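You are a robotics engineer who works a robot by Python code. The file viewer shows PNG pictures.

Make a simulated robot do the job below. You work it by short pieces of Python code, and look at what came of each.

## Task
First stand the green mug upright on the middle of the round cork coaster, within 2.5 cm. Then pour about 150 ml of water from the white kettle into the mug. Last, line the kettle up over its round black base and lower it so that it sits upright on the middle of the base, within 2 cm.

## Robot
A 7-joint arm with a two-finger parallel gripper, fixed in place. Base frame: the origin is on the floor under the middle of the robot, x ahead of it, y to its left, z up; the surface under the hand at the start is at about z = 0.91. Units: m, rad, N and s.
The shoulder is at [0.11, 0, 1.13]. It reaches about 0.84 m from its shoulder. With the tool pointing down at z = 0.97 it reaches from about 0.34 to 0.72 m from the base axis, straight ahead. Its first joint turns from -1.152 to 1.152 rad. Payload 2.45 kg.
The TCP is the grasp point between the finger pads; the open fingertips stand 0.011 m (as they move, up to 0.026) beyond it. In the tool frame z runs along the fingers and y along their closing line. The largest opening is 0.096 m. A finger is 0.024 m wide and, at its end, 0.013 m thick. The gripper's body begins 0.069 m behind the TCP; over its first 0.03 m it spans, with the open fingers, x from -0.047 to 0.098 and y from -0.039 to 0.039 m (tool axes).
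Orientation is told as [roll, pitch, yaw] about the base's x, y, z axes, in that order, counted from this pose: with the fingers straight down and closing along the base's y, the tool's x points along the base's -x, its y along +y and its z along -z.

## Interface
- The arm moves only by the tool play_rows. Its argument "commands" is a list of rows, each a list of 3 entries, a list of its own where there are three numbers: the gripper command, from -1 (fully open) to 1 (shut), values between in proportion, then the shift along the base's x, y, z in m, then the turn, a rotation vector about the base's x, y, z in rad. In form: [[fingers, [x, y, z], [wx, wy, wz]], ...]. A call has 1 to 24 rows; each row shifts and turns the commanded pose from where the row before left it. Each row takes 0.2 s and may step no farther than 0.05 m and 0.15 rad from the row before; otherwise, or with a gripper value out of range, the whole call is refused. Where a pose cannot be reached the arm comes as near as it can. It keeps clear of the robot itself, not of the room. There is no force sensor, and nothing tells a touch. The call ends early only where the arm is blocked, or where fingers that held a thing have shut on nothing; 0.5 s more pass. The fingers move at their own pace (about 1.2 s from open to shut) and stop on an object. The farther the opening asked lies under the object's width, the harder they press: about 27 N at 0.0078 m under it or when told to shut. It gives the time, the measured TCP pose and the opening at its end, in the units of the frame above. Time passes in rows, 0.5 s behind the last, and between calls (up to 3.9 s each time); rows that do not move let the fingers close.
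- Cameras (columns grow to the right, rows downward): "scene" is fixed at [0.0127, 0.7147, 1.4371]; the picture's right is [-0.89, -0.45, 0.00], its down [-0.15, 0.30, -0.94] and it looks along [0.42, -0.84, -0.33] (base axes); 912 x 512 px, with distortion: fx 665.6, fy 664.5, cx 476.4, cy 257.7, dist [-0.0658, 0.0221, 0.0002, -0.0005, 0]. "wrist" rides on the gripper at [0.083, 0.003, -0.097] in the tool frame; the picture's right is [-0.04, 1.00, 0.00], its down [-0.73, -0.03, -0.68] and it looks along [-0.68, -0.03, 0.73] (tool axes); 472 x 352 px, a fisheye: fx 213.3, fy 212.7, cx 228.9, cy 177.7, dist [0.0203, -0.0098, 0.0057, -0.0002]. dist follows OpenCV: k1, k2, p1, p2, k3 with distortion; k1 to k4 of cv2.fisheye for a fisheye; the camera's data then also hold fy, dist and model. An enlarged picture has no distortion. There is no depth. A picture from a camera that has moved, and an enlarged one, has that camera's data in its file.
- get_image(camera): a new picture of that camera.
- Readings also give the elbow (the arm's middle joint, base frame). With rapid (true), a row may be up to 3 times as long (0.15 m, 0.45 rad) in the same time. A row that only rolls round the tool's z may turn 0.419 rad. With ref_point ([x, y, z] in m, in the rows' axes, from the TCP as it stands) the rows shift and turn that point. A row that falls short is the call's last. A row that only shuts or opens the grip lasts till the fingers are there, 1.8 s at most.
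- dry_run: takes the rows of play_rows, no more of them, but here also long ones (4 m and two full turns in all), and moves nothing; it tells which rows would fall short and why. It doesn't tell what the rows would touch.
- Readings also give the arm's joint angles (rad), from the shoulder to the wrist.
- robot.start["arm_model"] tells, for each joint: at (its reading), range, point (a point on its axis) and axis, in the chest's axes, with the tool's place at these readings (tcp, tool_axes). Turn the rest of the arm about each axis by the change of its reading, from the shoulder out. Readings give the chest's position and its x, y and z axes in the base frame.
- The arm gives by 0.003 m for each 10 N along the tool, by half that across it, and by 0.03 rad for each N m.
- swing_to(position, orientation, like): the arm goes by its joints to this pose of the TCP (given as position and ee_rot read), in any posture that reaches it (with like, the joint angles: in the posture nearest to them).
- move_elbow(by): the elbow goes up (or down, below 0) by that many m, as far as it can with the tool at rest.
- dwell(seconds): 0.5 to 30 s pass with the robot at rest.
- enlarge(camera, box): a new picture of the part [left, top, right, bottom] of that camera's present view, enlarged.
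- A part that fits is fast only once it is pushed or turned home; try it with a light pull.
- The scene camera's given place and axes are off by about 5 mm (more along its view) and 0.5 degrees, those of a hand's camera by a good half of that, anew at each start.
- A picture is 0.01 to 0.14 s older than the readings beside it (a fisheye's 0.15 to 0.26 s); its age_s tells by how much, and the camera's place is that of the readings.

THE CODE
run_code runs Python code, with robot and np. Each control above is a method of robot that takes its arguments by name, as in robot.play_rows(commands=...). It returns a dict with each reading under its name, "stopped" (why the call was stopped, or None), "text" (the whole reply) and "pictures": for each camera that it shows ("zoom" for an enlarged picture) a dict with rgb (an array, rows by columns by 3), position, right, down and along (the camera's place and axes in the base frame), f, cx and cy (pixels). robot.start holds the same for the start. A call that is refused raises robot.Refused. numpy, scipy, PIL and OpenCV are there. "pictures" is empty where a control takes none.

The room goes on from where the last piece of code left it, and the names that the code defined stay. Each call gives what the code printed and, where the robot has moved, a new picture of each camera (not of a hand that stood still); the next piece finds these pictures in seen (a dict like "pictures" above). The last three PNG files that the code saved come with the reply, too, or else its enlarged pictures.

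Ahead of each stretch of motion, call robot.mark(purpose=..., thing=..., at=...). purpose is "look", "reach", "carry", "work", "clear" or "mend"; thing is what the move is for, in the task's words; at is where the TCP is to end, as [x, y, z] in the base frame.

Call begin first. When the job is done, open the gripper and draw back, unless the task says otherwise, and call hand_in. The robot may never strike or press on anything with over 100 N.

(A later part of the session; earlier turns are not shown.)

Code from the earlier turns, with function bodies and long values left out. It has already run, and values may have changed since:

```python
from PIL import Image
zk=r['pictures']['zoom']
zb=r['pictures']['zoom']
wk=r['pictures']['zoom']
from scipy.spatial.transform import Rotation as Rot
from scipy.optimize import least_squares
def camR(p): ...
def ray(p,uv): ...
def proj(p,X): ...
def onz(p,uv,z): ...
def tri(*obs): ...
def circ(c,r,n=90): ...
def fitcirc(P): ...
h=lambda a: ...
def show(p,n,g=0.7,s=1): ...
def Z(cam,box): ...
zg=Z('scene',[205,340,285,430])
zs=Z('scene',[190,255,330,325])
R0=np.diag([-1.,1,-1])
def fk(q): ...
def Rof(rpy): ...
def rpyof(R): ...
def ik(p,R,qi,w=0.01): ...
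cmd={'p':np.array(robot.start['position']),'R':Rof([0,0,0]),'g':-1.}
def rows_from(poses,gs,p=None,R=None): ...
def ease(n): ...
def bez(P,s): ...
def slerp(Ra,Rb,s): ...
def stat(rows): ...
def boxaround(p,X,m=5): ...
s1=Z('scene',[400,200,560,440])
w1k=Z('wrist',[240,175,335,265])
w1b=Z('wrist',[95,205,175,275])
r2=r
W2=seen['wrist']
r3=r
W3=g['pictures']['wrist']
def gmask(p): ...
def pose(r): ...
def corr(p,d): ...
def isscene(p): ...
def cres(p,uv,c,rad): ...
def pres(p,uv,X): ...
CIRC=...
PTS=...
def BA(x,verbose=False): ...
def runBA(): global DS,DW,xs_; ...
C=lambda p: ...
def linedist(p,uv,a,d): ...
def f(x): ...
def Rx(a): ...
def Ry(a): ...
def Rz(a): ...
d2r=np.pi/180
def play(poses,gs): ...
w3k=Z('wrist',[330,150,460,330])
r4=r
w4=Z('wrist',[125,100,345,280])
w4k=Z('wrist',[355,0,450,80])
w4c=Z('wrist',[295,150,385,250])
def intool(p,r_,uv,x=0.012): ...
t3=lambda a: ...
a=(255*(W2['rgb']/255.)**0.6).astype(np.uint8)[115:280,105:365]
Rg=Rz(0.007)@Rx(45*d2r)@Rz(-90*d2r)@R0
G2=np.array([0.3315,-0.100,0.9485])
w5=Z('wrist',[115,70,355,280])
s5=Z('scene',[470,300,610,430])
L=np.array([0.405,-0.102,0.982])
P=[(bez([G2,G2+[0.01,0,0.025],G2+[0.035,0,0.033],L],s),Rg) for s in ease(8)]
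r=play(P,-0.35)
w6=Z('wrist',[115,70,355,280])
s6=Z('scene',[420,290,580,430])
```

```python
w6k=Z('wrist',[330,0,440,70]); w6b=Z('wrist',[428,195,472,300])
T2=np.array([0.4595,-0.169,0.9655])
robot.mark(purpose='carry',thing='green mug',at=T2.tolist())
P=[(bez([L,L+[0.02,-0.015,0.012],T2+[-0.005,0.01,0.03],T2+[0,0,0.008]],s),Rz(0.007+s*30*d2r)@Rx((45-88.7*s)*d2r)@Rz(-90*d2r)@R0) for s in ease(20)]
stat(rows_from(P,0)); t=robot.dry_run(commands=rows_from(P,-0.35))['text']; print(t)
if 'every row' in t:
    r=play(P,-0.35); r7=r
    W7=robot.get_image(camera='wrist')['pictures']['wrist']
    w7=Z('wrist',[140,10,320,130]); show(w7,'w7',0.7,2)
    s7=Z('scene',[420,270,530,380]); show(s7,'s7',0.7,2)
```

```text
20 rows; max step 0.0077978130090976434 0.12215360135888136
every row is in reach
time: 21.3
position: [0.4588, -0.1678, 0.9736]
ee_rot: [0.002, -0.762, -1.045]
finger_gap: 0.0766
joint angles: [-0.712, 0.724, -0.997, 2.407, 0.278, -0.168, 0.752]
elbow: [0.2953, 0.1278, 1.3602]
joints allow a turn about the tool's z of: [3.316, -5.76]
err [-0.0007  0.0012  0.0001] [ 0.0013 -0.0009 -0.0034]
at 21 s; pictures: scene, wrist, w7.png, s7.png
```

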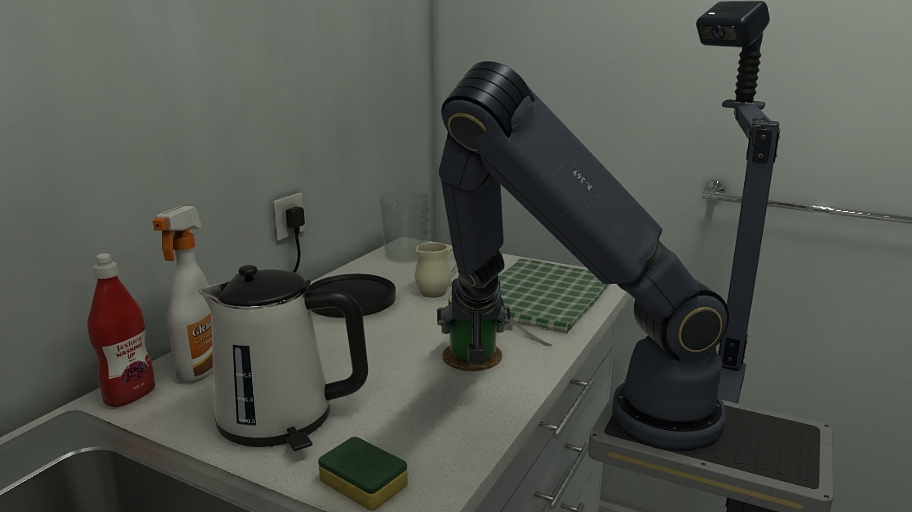

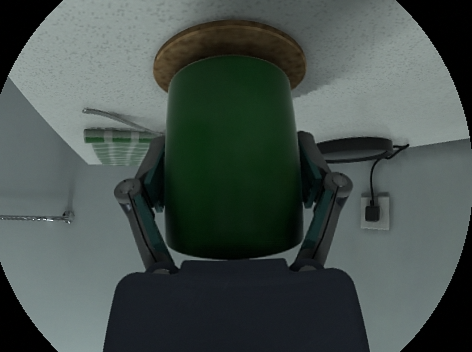

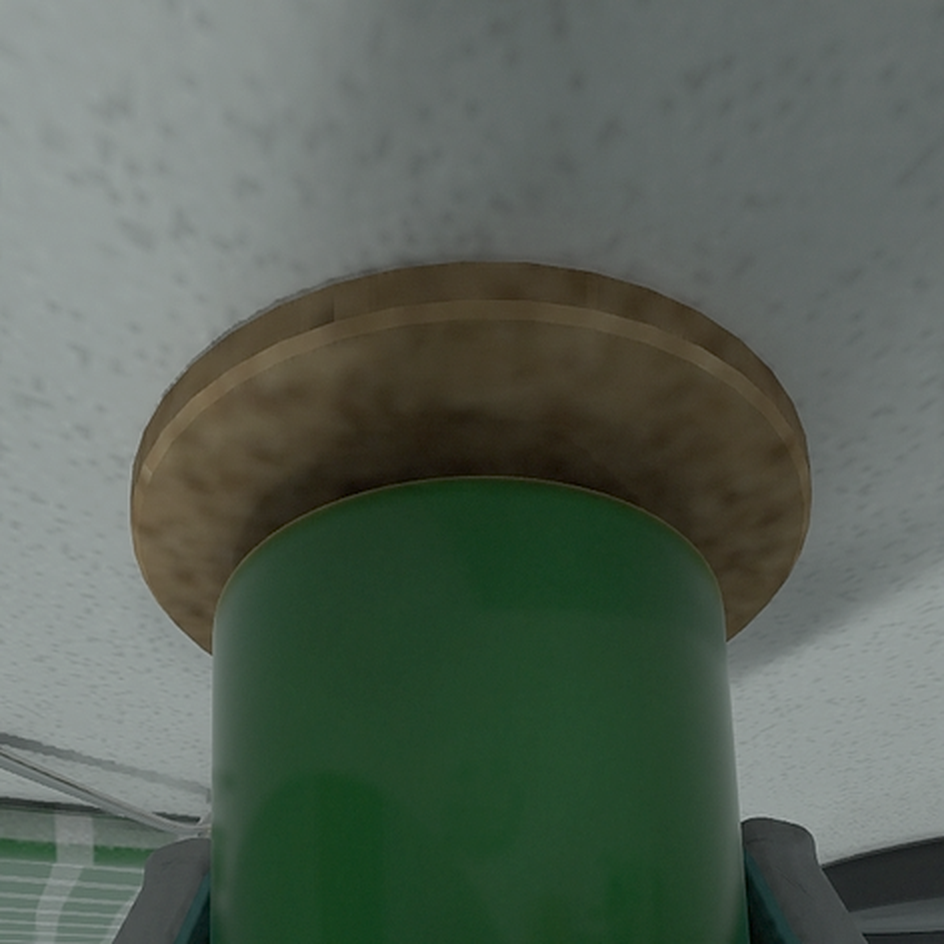

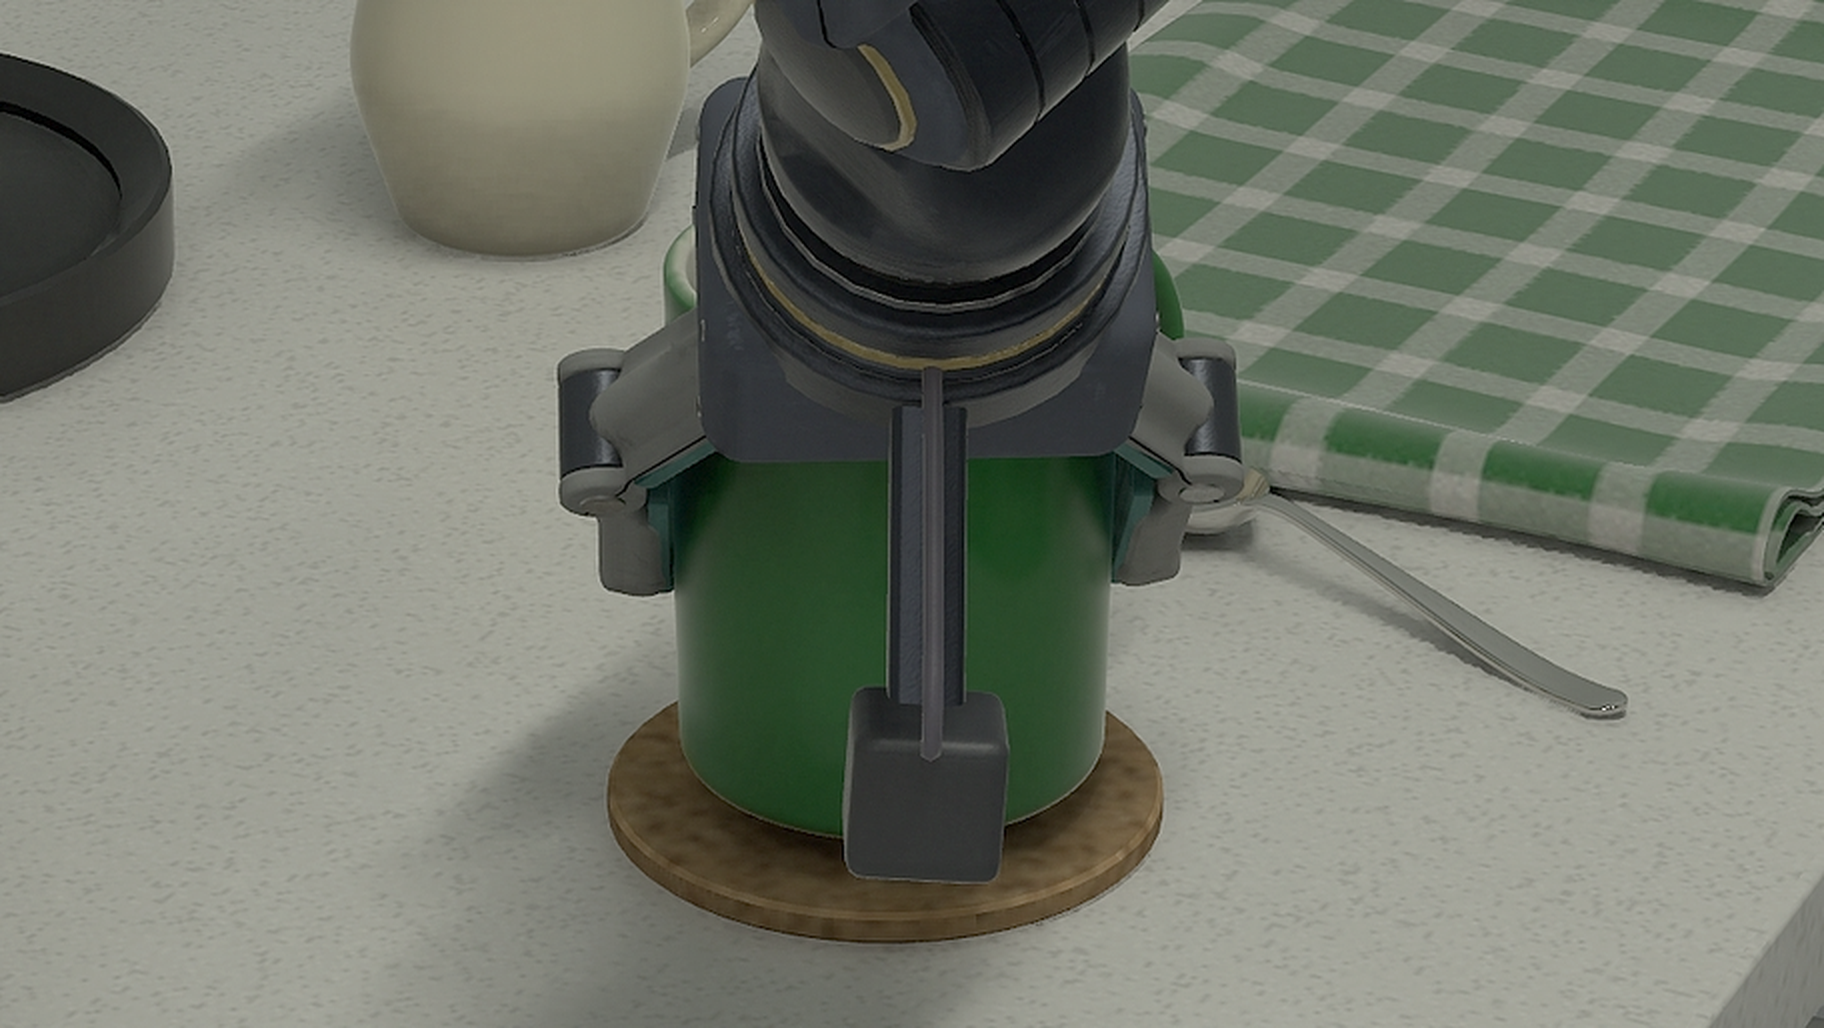

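```python
co_w7=h([(490,300),(335,322),(200,393),(140,480),(150,580),(200,645),(600,311),(730,367),(806,465),(790,570),(740,632)])
for z in (0.910,0.912,0.914): print(z,fitcirc(onz(C(w7),co_w7,z)))
mb=h([(480,476),(380,487),(300,518),(245,558),(580,488),(660,518),(705,562)])
for z in (0.920,0.922,0.924): print(z,fitcirc(onz(C(w7),mb,z)))
mb2=h([(690,765),(740,808),(830,837),(1020,820),(1080,782)])
for z in (0.920,0.922,0.924): print(z,fitcirc(onz(C(s7),mb2,z)))
w7b=Z('wrist',[305,120,415,180]); show(w7b,'w7b',0.6,2)
```

```text
0.91 (array([ 0.4646, -0.1769]), np.float64(0.05287316977752416), np.float64(0.0002736625548440798))
0.912 (array([ 0.4629, -0.174 ]), np.float64(0.05152823939617937), np.float64(0.00026670142340833616))
0.914 (array([ 0.4612, -0.171 ]), np.float64(0.05018330901483535), np.float64(0.0002597402919725717))
0.92 (array([ 0.4632, -0.1761]), np.float64(0.039200047343138596), np.float64(0.00010710096879780085))
0.922 (array([ 0.4613, -0.1727]), np.float64(0.038057619870832324), np.float64(0.00010397966927503337))
0.924 (array([ 0.4594, -0.1694]), np.float64(0.03691519239852112), np.float64(0.00010085836975224257))
0.92 (array([ 0.4601, -0.1722]), np.float64(0.03676208928285598), np.float64(0.00020238991587322554))
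0.922 (array([ 0.4584, -0.1687]), np.float64(0.03662040708780727), np.float64(0.00020160989906526093))
0.924 (array([ 0.4566, -0.1653]), np.float64(0.03647872489275685), np.float64(0.000200829882257236))
at 21 s; pictures: w7b.png
```

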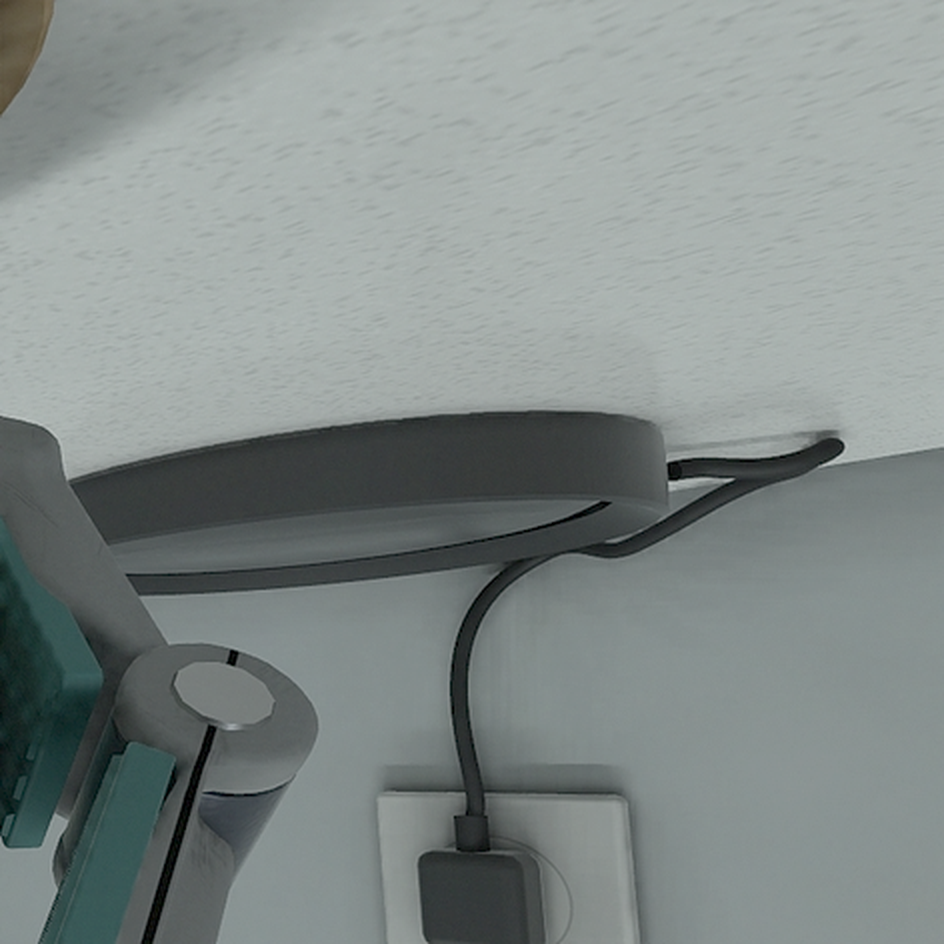

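```python
Rf=cmd['R']; T2=np.array([0.460,-0.169,0.9645])
robot.mark(purpose='carry',thing='green mug',at=T2.tolist())
P=[(bez([cmd['p'],T2],s),Rf) for s in (0.5,0.85,1)]+[(T2,Rf)]
r=play(P,[-0.35]*3+[-1]); r8=r
zk2=Z('scene',[290,280,380,405]); show(zk2,'zk2',0.6,2)
zk3=Z('scene',[200,385,345,455]); show(zk3,'zk3',0.6,2)
show(w3k,'w3k',0.6,2)
```

```text
time: 22.8
position: [0.4586, -0.1693, 0.9652]
ee_rot: [0.003, -0.765, -1.045]
finger_gap: 0.0956
joint angles: [-0.682, 0.749, -0.958, 2.407, 0.284, -0.199, 0.764]
elbow: [0.3027, 0.1281, 1.3571]
joints allow a turn about the tool's z of: [3.316, -5.76]
err [-0.0014 -0.0003  0.0007] [-0.0009 -0.003  -0.0027]
at 23 s; pictures: scene, wrist, zk2.png, zk3.png, w3k.png
```

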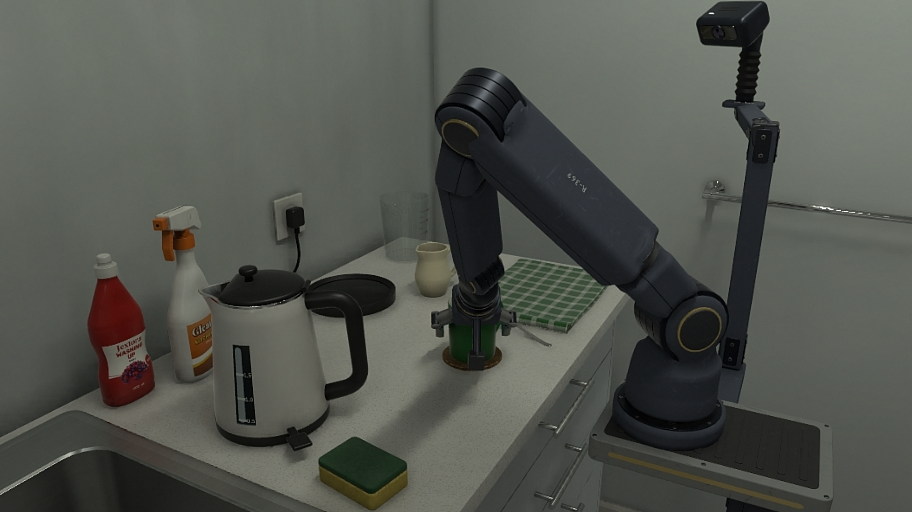

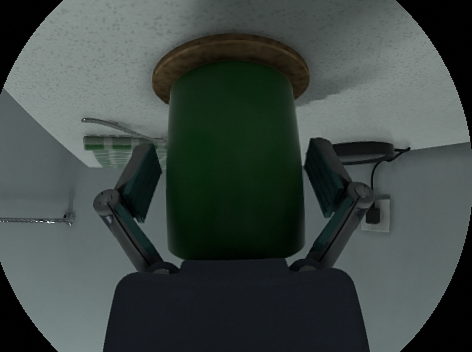

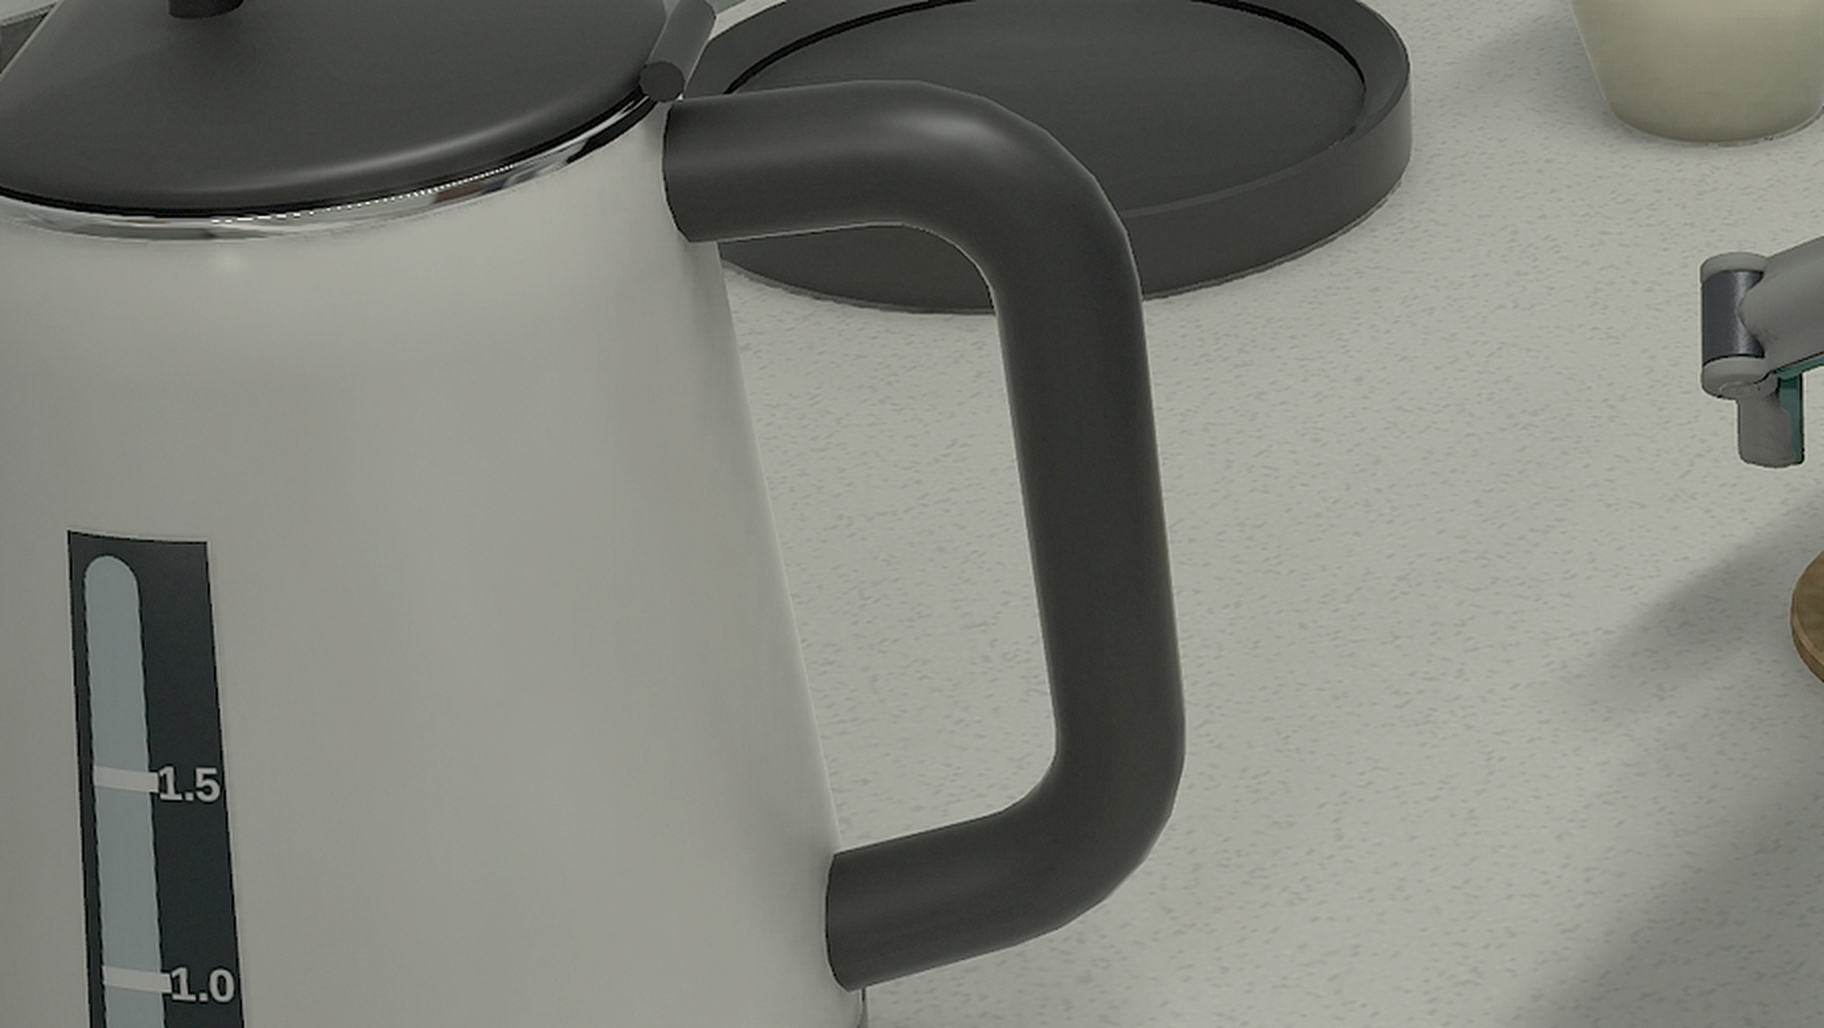

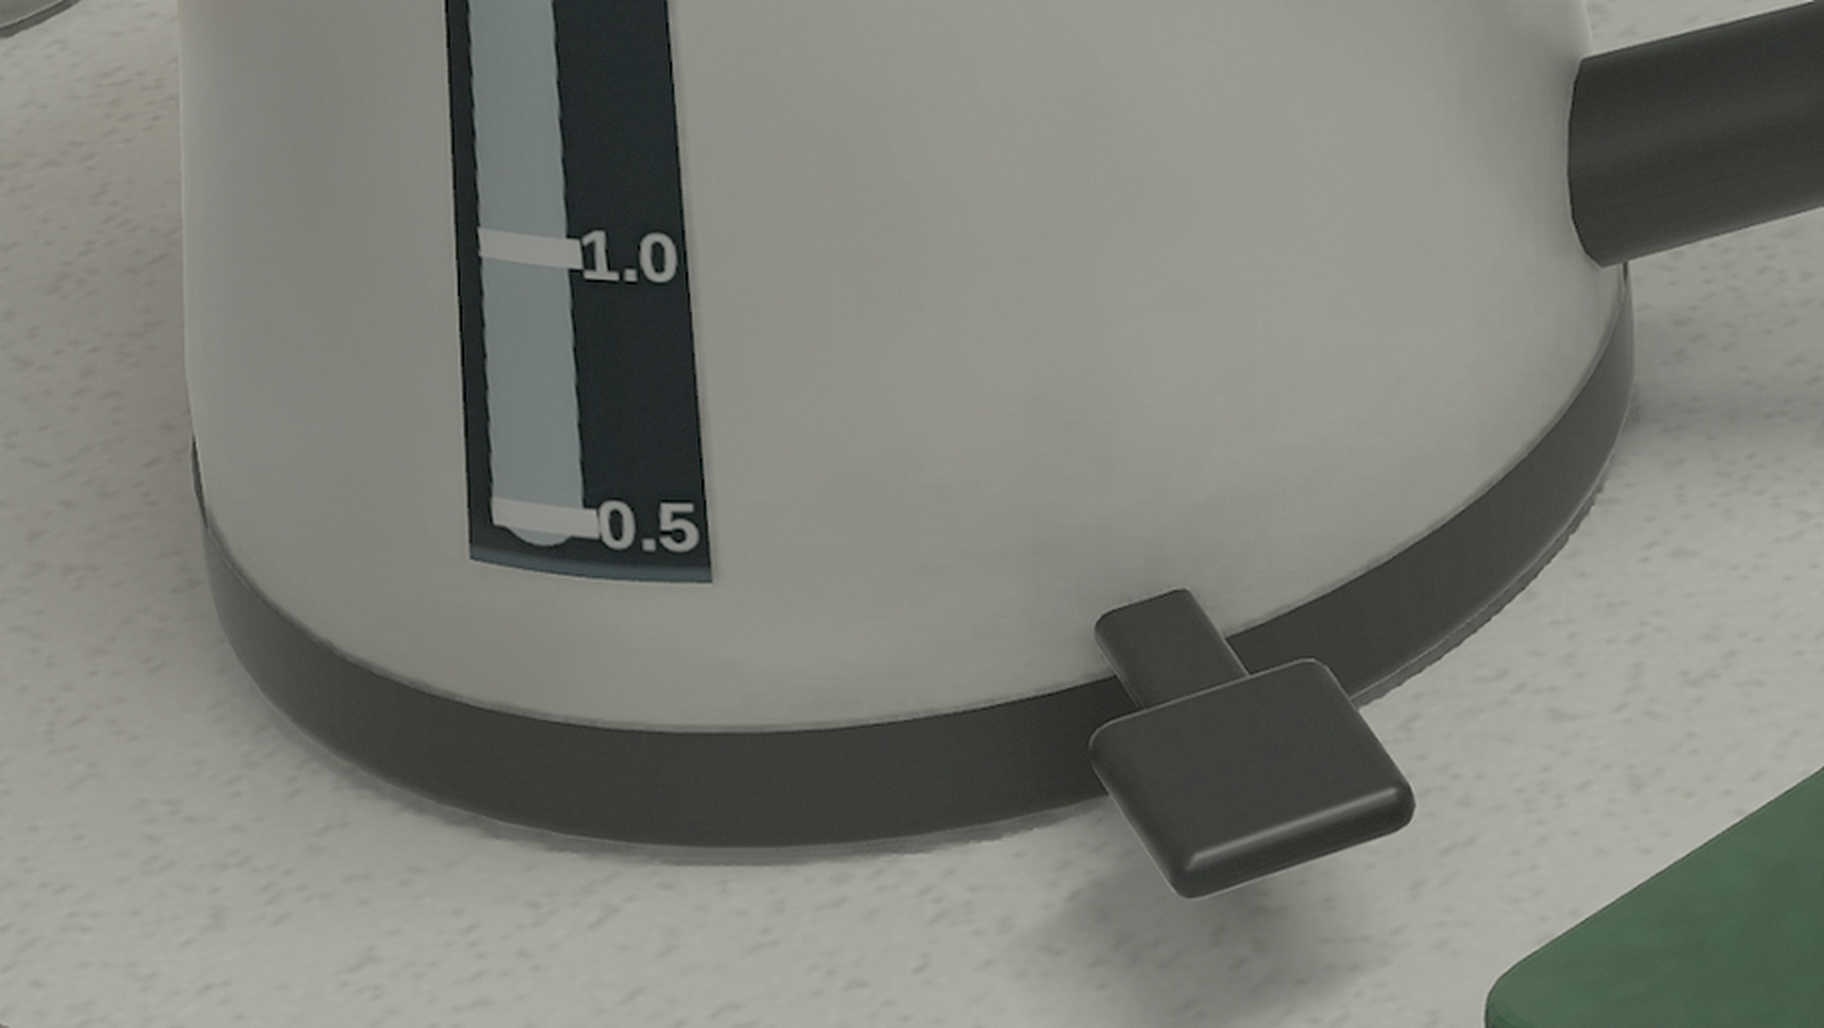

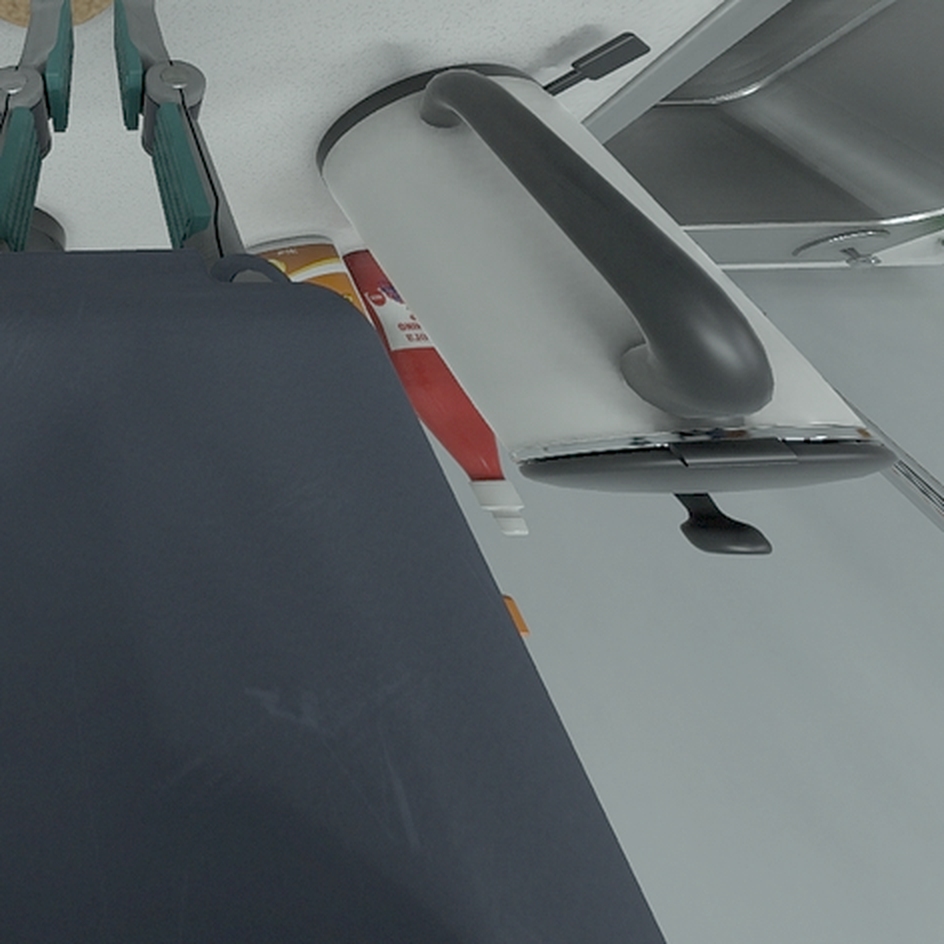

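```python
CIRC['coaster'][1].append((w7,co_w7))
CIRC['coaster'][1].append((w4c,[(42,230),(215,67),(300,88),(360,145),(384,250),(340,340),(260,396),(60,305),(95,352)]))
CIRC['kband']=([0.625,0.12,0.922,0.075],[(zk3,h([(215,540),(300,628),(450,698),(600,725),(750,732),(900,720),(1080,686),(1300,607),(1450,522),(1560,415),(1620,305)])),
   (w1k,h([(335,213),(420,189),(520,179),(600,183),(670,199),(170,302),(135,340),(110,390)])),(wk,h([(360,209),(400,194),(460,188),(520,195),(590,228),(630,275)])),(w4k,[(150,352),(170,377),(205,392),(245,395),(280,387),(129,280)])])
CIRC['kbot']=([0.625,0.12,0.909,0.075],[(zk3,h([(225,630),(320,735),(470,810),(620,840),(760,846),(920,834),(1080,803),(1400,673),(1520,578),(1600,478)])),
   (w1k,h([(290,173),(380,141),(500,124),(600,132),(655,147),(165,252),(125,298),(102,350)])),(wk,h([(350,195),(400,175),(460,169),(520,177)]))])
CIRC['btop']=([0.79,-0.27,0.935,0.09],[(zb,[(691,250),(480,172),(300,200),(600,185),(660,210),(660,294),(600,318),(520,337),(400,176)]),
   (w1b,h([(157,510),(175,555),(250,615),(350,660),(480,692),(180,462),(230,434)])),(w7b,h([(130,541),(300,514),(500,499),(620,499),(660,508),(200,593),(350,585),(500,566)]))])
CIRC['bbot']=([0.79,-0.27,0.909,0.09],[(zb,[(660,348),(600,373),(530,391),(420,402),(330,394),(270,378)]),
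   (w1b,h([(270,362),(230,383),(680,386),(750,419),(810,470)])),(w7b,h([(80,478),(200,447),(350,423),(520,411),(620,416)]))])
PTS['knob'][1].append((w3k,h((727,536))))
runBA()
```

```text
ft [-0.001  -0.0004 -0.0004]
ft [-0.001  -0.0001 -0.0009]
ft [-0.0007 -0.0002 -0.0005]
ft [-0.0009 -0.0002 -0.0009]
ft [-0.0003 -0.0001 -0.0002]
ft [-0.0005 -0.0002 -0.    ]
ft [-0.0006 -0.0004  0.0003]
ft [ 0.0007  0.0003 -0.    ]
ft [0.0004 0.0001 0.0002]
rim [0.3692 0.0071 1.0046 0.0399] [0.0002, 0.0004, 0.0003]
coaster [ 0.4602 -0.1701  0.9156  0.0501] [0.0003, 0.0002, 0.0003, 0.0004, 0.0012, 0.0005, 0.0008]
kband [0.6305 0.12   0.9268 0.0782] [0.0002, 0.0005, 0.0004, 0.0007]
kbot [0.6307 0.1196 0.9116 0.0777] [0.0004, 0.0007, 0.0007]
btop [ 0.7825 -0.269   0.9364  0.0903] [0.0012, 0.0008, 0.0007]
bbot [ 0.7842 -0.2705  0.9135  0.0904] [0.0006, 0.0004, 0.0004]
knob [0.6412 0.1271 1.1326] [0.0009, 0.0008, 0.0013]
l1 [0.5163 0.1722 0.9314] [0.0007, 0.0009, 0.0013]
l2 [0.5274 0.1936 0.9337] [0.0004, 0.0004]
spoon [ 0.3548 -0.2658  0.9125] [0.0002, 0.0004, 0.0003]
h1 [0.5698 0.1026 1.1104] [0.0011, 0.0011]
h2 [0.5847 0.0767 1.1095] [0.0008, 0.0008]
[-0.003   0.002  -0.0068  0.0004 -0.0066  0.004 ] [-0.0015  0.0024  0.001   0.0016  0.0026  0.0001] [0.012  0.0098 0.049 ]
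at 23 s; pictures: none, as the robot has not moved
```

```python
KC=np.array([0.6305,0.120,0.9105])
def onplane(p,uv,o,n):
    d=ray(p,uv); t=((o-p['position'])@n)/(d@n); return p['position']+d*t[:,None]
# handle's upright bar: centre line from three views
obs=[(zk2,h([(1072,330),(1095,520),(1118,700)])),(w1k,h([(263,400),(298,580),(335,770)])),(wk,h([(256,260),(249,340)])),(w3k,h([(545,172),(620,245)])),(w4k,[(200,248),(300,138)])]
def f(x):
    a=np.array([x[0],x[1],1.02]); d=np.array([x[2],x[3],1.]); out=[]
    for p,uv in obs:
        q=C(p); n=np.cross(ray(q,uv),d); n/=np.linalg.norm(n,axis=1)[:,None]; out.append(n@(a-q['position']))
    return np.concatenate(out)
s=least_squares(f,[0.52,0.06,0,0]); print(s.x,s.fun); psi=np.arctan2(KC[1]-s.x[1],KC[0]-s.x[0]); print('heading',psi/d2r,np.hypot(KC[1]-s.x[1],KC[0]-s.x[0]))
RK=Rz(psi); toK=lambda X:(X-KC)@RK
print('handle centre',toK(onplane(C(zk2),h([(680,170),(800,160),(910,151),(980,172),(1035,215),(1065,280),(1095,520),(1120,735),(1100,810),(1035,868),(845,921)]),KC,RK[:,1])))
print('handle outer',toK(onplane(C(zk2),h([(680,101),(910,80),(1050,130),(1135,260),(1185,730)]),KC,RK[:,1])))
print('handle inner',toK(onplane(C(zk2),h([(692,241),(905,223),(970,252),(995,305),(1056,740)]),KC,RK[:,1])))
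print('width',np.diff(toK(onplane(C(w1k),h([(222,580),(376,580)]),np.array([s.x[0],s.x[1],1.0]),RK[:,0])),axis=0))
print('spout',toK(onplane(C(zs),h([(107,527),(160,520),(160,580),(215,680),(270,780)]),KC,RK[:,1])))
print('spout tri',toK(tri((C(zs),h((107,527))),(C(wk),h((590,828))))[0]))
print('knob',toK(np.array([0.6412,0.1271,1.1326])),toK(onplane(C(zs),h([(760,222),(775,395)]),KC,RK[:,1])))
def sil(p,uv):
    d=ray(p,uv); o=p['position']-KC; t=-(d[:,:2]@o[:2])/(d[:,:2]**2).sum(1); X=o+d*t[:,None]; return np.c_[np.hypot(X[:,0],X[:,1]),X[:,2]]
print('sil R',sil(C(zk2),h([(720,260),(765,500),(800,650),(835,830)])))
print('sil L',sil(C(zs),h([(280,850),(285,1020)])),sil(C(zk3),h([(180,20),(185,340)])))
rimk=h([(400,690),(550,735),(780,748),(1000,722),(1200,675),(1370,610)])
for z in (1.1,1.105,1.11): print(z,np.linalg.norm(onz(C(zs),rimk,z)[:,:2]-KC[:2],axis=1))
def oncone(p,uv):
    out=[]
    for d in ray(p,uv):
        t=np.linspace(0.7,1.1,8001); X=toK(p['position']+d*t[:,None]); i=np.argmax(np.hypot(X[:,0],X[:,1])<0.0785-(X[:,2]-0.02)*0.1); out.append(X[i])
    return np.array(out)
print('gauge',oncone(C(zg),h([(898,398),(915,673),(932,918),(932,952),(932,968),(880,66)])))
```

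```text
[0.5213 0.059  0.0905 0.0005] [-0.0001  0.0004  0.0008 -0.0021 -0.0011 -0.0002  0.0001  0.0005 -0.0035 -0.0007  0.0025  0.0042]
heading 29.20854554442324 0.12508650343151698
handle centre [[-0.0604 -0.      0.1776]
 [-0.08    0.      0.1791]
 [-0.0979 -0.      0.1804]
 [-0.109   0.      0.1765]
 [-0.1176  0.      0.1687]
 [-0.1218  0.      0.1569]
 [-0.1244  0.      0.1128]
 [-0.1265  0.      0.0719]
 [-0.1223  0.      0.0575]
 [-0.1106 -0.      0.0465]
 [-0.0775  0.      0.0368]]
handle outer [[-0.0613  0.      0.1898]
 [-0.0987  0.      0.1929]
 [-0.1209  0.      0.1838]
 [-0.1335 -0.      0.1604]
 [-0.1375  0.      0.0727]]
handle inner [[-0.0614 -0.      0.1649]
 [-0.0963 -0.      0.1676]
 [-0.1066 -0.      0.1622]
 [-0.1101  0.      0.1526]
 [-0.1156 -0.      0.0712]]
width [[-0.      0.0227  0.0071]]
spout [[ 0.0822  0.      0.1933]
 [ 0.0767  0.      0.194 ]
 [ 0.0776 -0.      0.1873]
 [ 0.0734 -0.      0.176 ]
 [ 0.0693  0.      0.1647]]
spout tri [0.0815 0.0032 0.1956]
knob [0.0128 0.001  0.2221] [[ 0.0124 -0.      0.2259]
 [ 0.0129  0.      0.207 ]]
sil R [[0.0642 0.1554]
 [0.0683 0.1105]
 [0.072  0.0815]
 [0.0755 0.046 ]]
sil L [[0.0647 0.167 ]
 [0.0665 0.1483]] [[0.0736 0.0738]
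 [0.0778 0.0349]]
1.1 [0.0547 0.0525 0.0507 0.049  0.0497 0.0527]
1.105 [0.0601 0.0616 0.0623 0.061  0.0603 0.0604]
1.11 [0.0674 0.0716 0.074  0.073  0.0714 0.0694]
gauge [[0.0128 0.0688 0.1046]
 [0.0136 0.0721 0.0709]
 [0.0142 0.0751 0.0403]
 [0.0145 0.0755 0.036 ]
 [0.0147 0.0757 0.0339]
 [0.0115 0.065  0.1445]]
at 23 s; pictures: none, as the robot has not moved
```

```python
# interior model
gx,gy,gz=np.meshgrid(np.arange(-0.08,0.085,0.001)+0.0005,np.arange(0,0.08,0.001)+0.0005,np.arange(0.012,0.195,0.001)+0.0005,indexing='ij')
rin=np.minimum(0.075,0.0721-(gz-0.0556)*0.104)
sp=0.02*np.clip((gz-0.145)/0.05,0,1)**1.5*np.exp(-(np.arctan2(gy,gx)/0.4)**2)
m=np.hypot(gx,gy)<rin+sp; VX,VZ=gx[m],gz[m]
print([round(2e-3*(VZ<z).sum()) for z in (0.036,0.0403,0.0709,0.1046)])
LIP=np.array([0.079,0,0.194])
def Vk(th,head=0): return 2e-3*((-(VX-LIP[0])*np.sin(th*d2r)+(VZ-LIP[2])*np.cos(th*d2r))<head).sum()
print([(t,round(Vk(t))) for t in range(60,90,2)])
BETA=3*d2r
RKT=Ry(BETA)@np.array([[0,0,1.],[0,-1,0],[1,0,0]]); PKT=np.array([-0.092,0,0.178])
def kpose(psi_,th,pos,ref=np.zeros(3)):
    Rk=Rz(psi_*d2r)@Ry(th*d2r); return np.array(pos)+Rk@(PKT-ref),Rk@RKT
MUG=np.array([0.460,-0.170,1.011]); BASE=np.array([0.7835,-0.270,0.93])
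Gk,Rk0=kpose(psi/d2r,0,KC); print(Gk,Rk0,rpyof(Rk0))
def lipat(ps,back,hh): return MUG+[-back*np.cos(ps*d2r),-back*np.sin(ps*d2r),hh]
up=(cmd['p']-0.09*cmd['R'][:,2]+[0,0,0.03],cmd['R'])
Rmid=slerp(cmd['R'],Rk0,0.5); print(Rmid,np.linalg.norm(Rot.from_matrix(Rk0@cmd['R'].T).as_rotvec()))
for ps in (25,10,-10):
  for pb in (10,-15):
    seq=[up,(np.array([0.49,-0.08,1.17]),Rmid),(Gk+[-0.01,-0.005,0.07],Rk0),(Gk,Rk0),(Gk+[0,0,0.12],Rk0),
     kpose((ps+29)/2,30,lipat(ps,-0.12,0.2)+[0,0.1,0],LIP),kpose(ps,60,lipat(ps,0.015,0.07),LIP),kpose(ps,82,lipat(ps,0.015,0.025),LIP),kpose(ps,60,lipat(ps,0.015,0.07),LIP),
     kpose(ps,30,lipat(ps,-0.15,0.2),LIP),kpose(pb,0,BASE+[-0.03,0,0.1]),kpose(pb,0,BASE)]
    print(ps,pb,robot.dry_run(commands=rows_from(seq,-1))['text'])
```

```text
[423, 491, 998, 1503]
[(60, 831), (62, 735), (64, 644), (66, 558), (68, 476), (70, 400), (72, 329), (74, 264), (76, 206), (78, 151), (80, 104), (82, 65), (84, 34), (86, 12), (88, 1)]
[0.5502 0.0751 1.0885] [[ 0.0457  0.488   0.8717]
 [ 0.0255 -0.8728  0.4873]
 [ 0.9986  0.     -0.0523]] [-0.      1.5184 -2.6318]
[[ 0.0647  0.8343  0.5475]
 [ 0.9456 -0.2266  0.2336]
 [ 0.3189  0.5026 -0.8035]] 2.549311660771457
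25 10 every row is in reach
25 -15 would fall short: row 12 (row 12: joint 5 at its end (1 is at the shoulder); short by 0.021 m and 0.0 rad; another posture of the arm reaches the last pose)
10 10 every row is in reach
10 -15 would fall short: row 12 (row 12: joint 5 at its end (1 is at the shoulder); short by 0.02 m and 0.0 rad; another posture of the arm reaches the last pose)
-10 10 would fall short: row 6, 11, 12 (row 6: the arm would meet the robot's body; short by 0.114 m and 0.297 rad; another posture of the arm reaches the last pose)
-10 -15 would fall short: row 6, 12 (row 6: the arm would meet the robot's body; short by 0.114 m and 0.297 rad; another posture of the arm reaches the last pose)
at 23 s; pictures: scene, wrist
```

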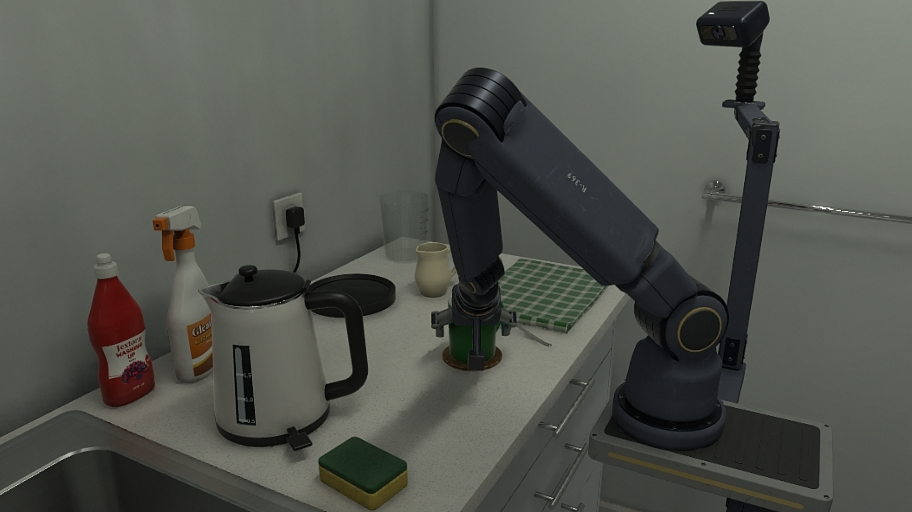

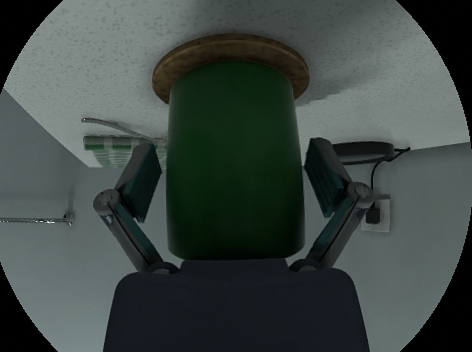

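```python
print('wall',onz(C(w1b),h([(10,704),(400,696)]),0.911),onz(C(wk),h([(10,785),(240,778)]),0.911))
print('plug',tri((C(s1),h((125,75))),(C(W7),(372,213))))
print('jug',onz(C(s1),h([(715,385)]),0.911),'spray',onz(C(zk),[(243,298)],0.911),'red',onz(C(zk),[(93,345)],0.911))
def trap(n,a):
    v=np.minimum(1,np.minimum((np.arange(n)+0.7)/a,(n-np.arange(n)-0.3)/a)); return np.cumsum(v)/v.sum()
PRE=Gk-0.015*RK[:,0]+[0,0,0.045]
p0=cmd['p']; zt=cmd['R'][:,2]
from scipy.interpolate import CubicSpline
cs=CubicSpline([0,4,8,15,24],[p0,p0-0.075*zt+[0,0,0.01],p0-0.11*zt+[0.015,0,0.075],[0.495,-0.01,1.16],PRE],bc_type='clamped')
sr=np.r_[np.zeros(3),trap(21,3.5)]
Pk=[(cs(i+1),slerp(cmd['R'],Rk0,sr[i])) for i in range(24)]
gs=[-1]*14+[-0.25]*10
stat(rows_from(Pk,gs)); print(robot.dry_run(commands=rows_from(Pk,gs))['text'])
q=np.array(r['joint angles'])
for p_,R_ in Pk+[(Gk,Rk0)]:
    q,e=ik(p_,R_,q); print(p_,q.round(2),round(e,4),fk(q)[2][5],p_+R_@[0.083,0,-0.097])
```

```text
wall [[ 0.9267 -0.5137  0.911 ]
 [ 0.9251 -0.3721  0.911 ]] [[ 0.9272 -0.1292  0.911 ]
 [ 0.926  -0.0038  0.911 ]]
plug (array([ 0.9268, -0.289 ,  1.062 ]), [0.0, 0.0])
jug [[ 0.6646 -0.3967  0.911 ]] spray [[0.8275 0.0895 0.911 ]] red [[0.8662 0.181  0.911 ]]
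24 rows; max step 0.028209013653162744 0.14230607356778505
every row is in reach
[ 0.457  -0.164   0.9699] [-0.72  0.73 -0.99  2.42  0.29 -0.17  0.76] 0.0 [ 0.3813 -0.035   1.1265] [ 0.3927 -0.0545  0.9827]
[ 0.4498 -0.152   0.9843] [-0.84  0.71 -1.08  2.44  0.3  -0.12  0.75] 0.0001 [ 0.374  -0.023   1.1409] [ 0.3855 -0.0425  0.9971]
[ 0.4411 -0.1374  1.0048] [-1.01  0.68 -1.23  2.47  0.31 -0.04  0.75] 0.0001 [ 0.3654 -0.0083  1.1614] [ 0.3768 -0.0278  1.0176]
[ 0.4338 -0.1243  1.0287] [-1.12  0.52 -1.29  2.48 -1.01  0.14  2.02] 0.0054 [0.3598 0.0004 1.188 ] [ 0.3704 -0.0146  1.0439]
[ 0.4299 -0.1161  1.0535] [-1.12  0.18 -1.19  2.46 -1.16  0.43  2.1 ] 0.0003 [0.3541 0.0008 1.2192] [ 0.3686 -0.0062  1.0746]
[ 0.4295 -0.1115  1.0776] [-1.12 -0.06 -1.13  2.42 -1.09  0.62  2.02] 0.0001 [ 0.3527 -0.0091  1.2523] [ 0.3712 -0.0021  1.1081]
[ 0.4319 -0.1081  1.0999] [-1.1  -0.23 -1.09  2.36 -0.99  0.73  1.94] 0.0001 [ 0.3529 -0.0257  1.2839] [ 0.3771 -0.001   1.1425]
[ 0.4365 -0.1035  1.119 ] [-1.11 -0.35 -1.08  2.29 -0.89  0.79  1.89] 0.0 [ 0.354  -0.0419  1.3096] [ 0.3847 -0.0003  1.1735]
[ 0.4428 -0.0957  1.1342] [-1.12 -0.41 -1.07  2.24 -0.8   0.82  1.87] 0.0 [ 0.3557 -0.0555  1.3284] [0.3932 0.0019 1.2   ]
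[ 0.4502 -0.085   1.1455] [-1.12 -0.44 -1.08  2.2  -0.68  0.8   1.85] 0.0 [ 0.3575 -0.0663  1.3403] [0.4024 0.0055 1.2218]
[ 0.4586 -0.0719  1.1534] [-1.12 -0.45 -1.09  2.17 -0.56  0.76  1.84] 0.0001 [ 0.3594 -0.0743  1.3459] [0.4117 0.01   1.2393]
[ 0.4676 -0.0572  1.1583] [-1.12 -0.45 -1.12  2.16 -0.42  0.69  1.81] 0.0001 [ 0.3611 -0.0799  1.3456] [0.4209 0.015  1.2527]
[ 0.4769 -0.0416  1.1608] [-1.12 -0.43 -1.14  2.17 -0.25  0.61  1.76] 0.0001 [ 0.3624 -0.0832  1.3399] [0.4297 0.0199 1.2622]
[ 0.4861 -0.0256  1.1612] [-1.12 -0.4  -1.18  2.19 -0.01  0.52  1.63] 0.0003 [ 0.3632 -0.0847  1.3295] [0.4377 0.0244 1.2682]
[ 0.495 -0.01   1.16 ] [-1.12 -0.35 -1.23  2.22  0.35  0.44  1.39] 0.0006 [ 0.3633 -0.0845  1.3152] [0.4446 0.0279 1.271 ]
[0.5032 0.0047 1.1576] [-1.12 -0.26 -1.28  2.26  0.86  0.44  1.  ] 0.0009 [ 0.3626 -0.083   1.2975] [0.4503 0.0303 1.271 ]
[0.5107 0.0182 1.1544] [-1.12 -0.12 -1.36  2.31  1.36  0.58  0.64] 0.0007 [ 0.3614 -0.0802  1.2769] [0.4546 0.0314 1.2683]
[0.5173 0.0305 1.1507] [-0.98  0.08 -1.32  2.36  1.69  0.84  0.49] 0.0004 [ 0.3596 -0.0759  1.2543] [0.4575 0.0314 1.2635]
[0.5231 0.0412 1.1467] [-0.88  0.21 -1.25  2.4   1.9   1.03  0.44] 0.0002 [ 0.3572 -0.0702  1.2302] [0.4591 0.0303 1.2566]
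[0.528  0.0504 1.1427] [-0.8   0.31 -1.16  2.45  2.08  1.2   0.43] 0.0001 [ 0.3545 -0.0631  1.2055] [0.4595 0.0283 1.2482]
[0.5319 0.0578 1.1391] [-0.73  0.4  -1.07  2.49  2.24  1.35  0.44] 0.0001 [ 0.3515 -0.0547  1.1809] [0.4585 0.0255 1.2385]
[0.5348 0.0632 1.1362] [-0.69  0.46 -0.99  2.51  2.37  1.46  0.46] 0.0001 [ 0.3497 -0.0464  1.1618] [0.4575 0.0238 1.2299]
[0.5365 0.0666 1.1342] [-0.67  0.5  -0.94  2.52  2.45  1.53  0.48] 0.0 [ 0.3487 -0.0403  1.1497] [0.4568 0.0231 1.2239]
[0.5371 0.0678 1.1335] [-0.66  0.52 -0.92  2.53  2.48  1.55  0.49] 0.0 [ 0.3483 -0.0378  1.1448] [0.4563 0.0226 1.2215]
[0.5502 0.0751 1.0885] [-0.59  0.72 -0.79  2.48  2.61  1.68  0.47] 0.0001 [ 0.3614 -0.0304  1.0999] [0.4694 0.03   1.1765]
at 23 s; pictures: scene, wrist
```

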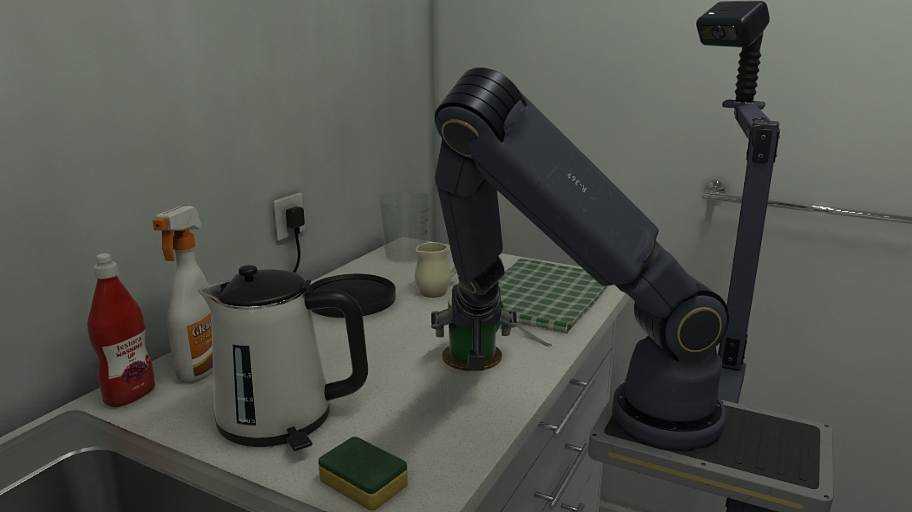

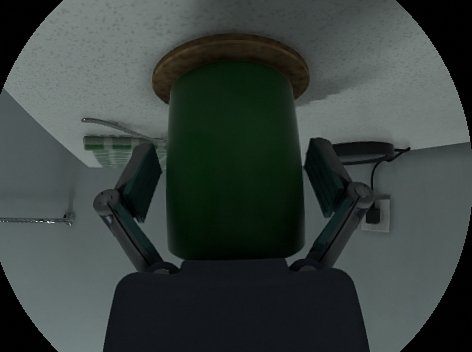

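```python
U=p0-0.075*zt+[0.002,0,0.035]
Pc=[(bez([p0,p0-0.05*zt,U],s),cmd['R']) for s in ease(5)]
sr=trap(21,3.5)
Pk=[(bez([U,U+[0.0,0.01,0.09],[0.50,-0.02,1.19],PRE],s),slerp(cmd['R'],Rk0,s)) for s in sr]
gs=[-1]*10+[-0.25]*11
robot.mark(purpose='clear',thing='green mug',at=U.tolist())
r=play(Pc,-1)
stat(rows_from(Pk,gs)); t=robot.dry_run(commands=rows_from(Pk+[(Gk,Rk0)],gs+[-0.25]))['text']; print(t)
if 'every row' in t and not r['stopped']:
    robot.mark(purpose='reach',thing='white kettle',at=Gk.tolist())
    r=play(Pk,gs); r9=r
    W9=robot.get_image(camera='wrist')['pictures']['wrist']
    w9=Z('wrist',[140,70,320,260]); show(w9,'w9',0.6,2)
    s9=Z('scene',[270,200,450,340]); show(s9,'s9',0.6,2)
```

```text
time: 25.1
position: [0.4333, -0.1262, 1.0553]
ee_rot: [0.005, -0.762, -1.046]
finger_gap: 0.0956
joint angles: [-0.787, 0.161, -0.819, 2.459, 1.803, -0.538, -0.916]
elbow: [0.1723, 0.033, 1.4444]
joints allow a turn about the tool's z of: [4.014, -2.094]
err [-0.0025 -0.0019  0.0016] [ 0.0024 -0.0028 -0.0023]
21 rows; max step 0.017344897521963932 0.14230607356778505
would fall short: row 11, 12, 13, 14, 15, 16, 17, 18, 19, 20, 22 (row 11: joint 1, 5 at its end (1 is at the shoulder); short by 0.011 m and 0.087 rad; another posture of the arm reaches the last pose)
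at 25 s; pictures: scene, wrist
```

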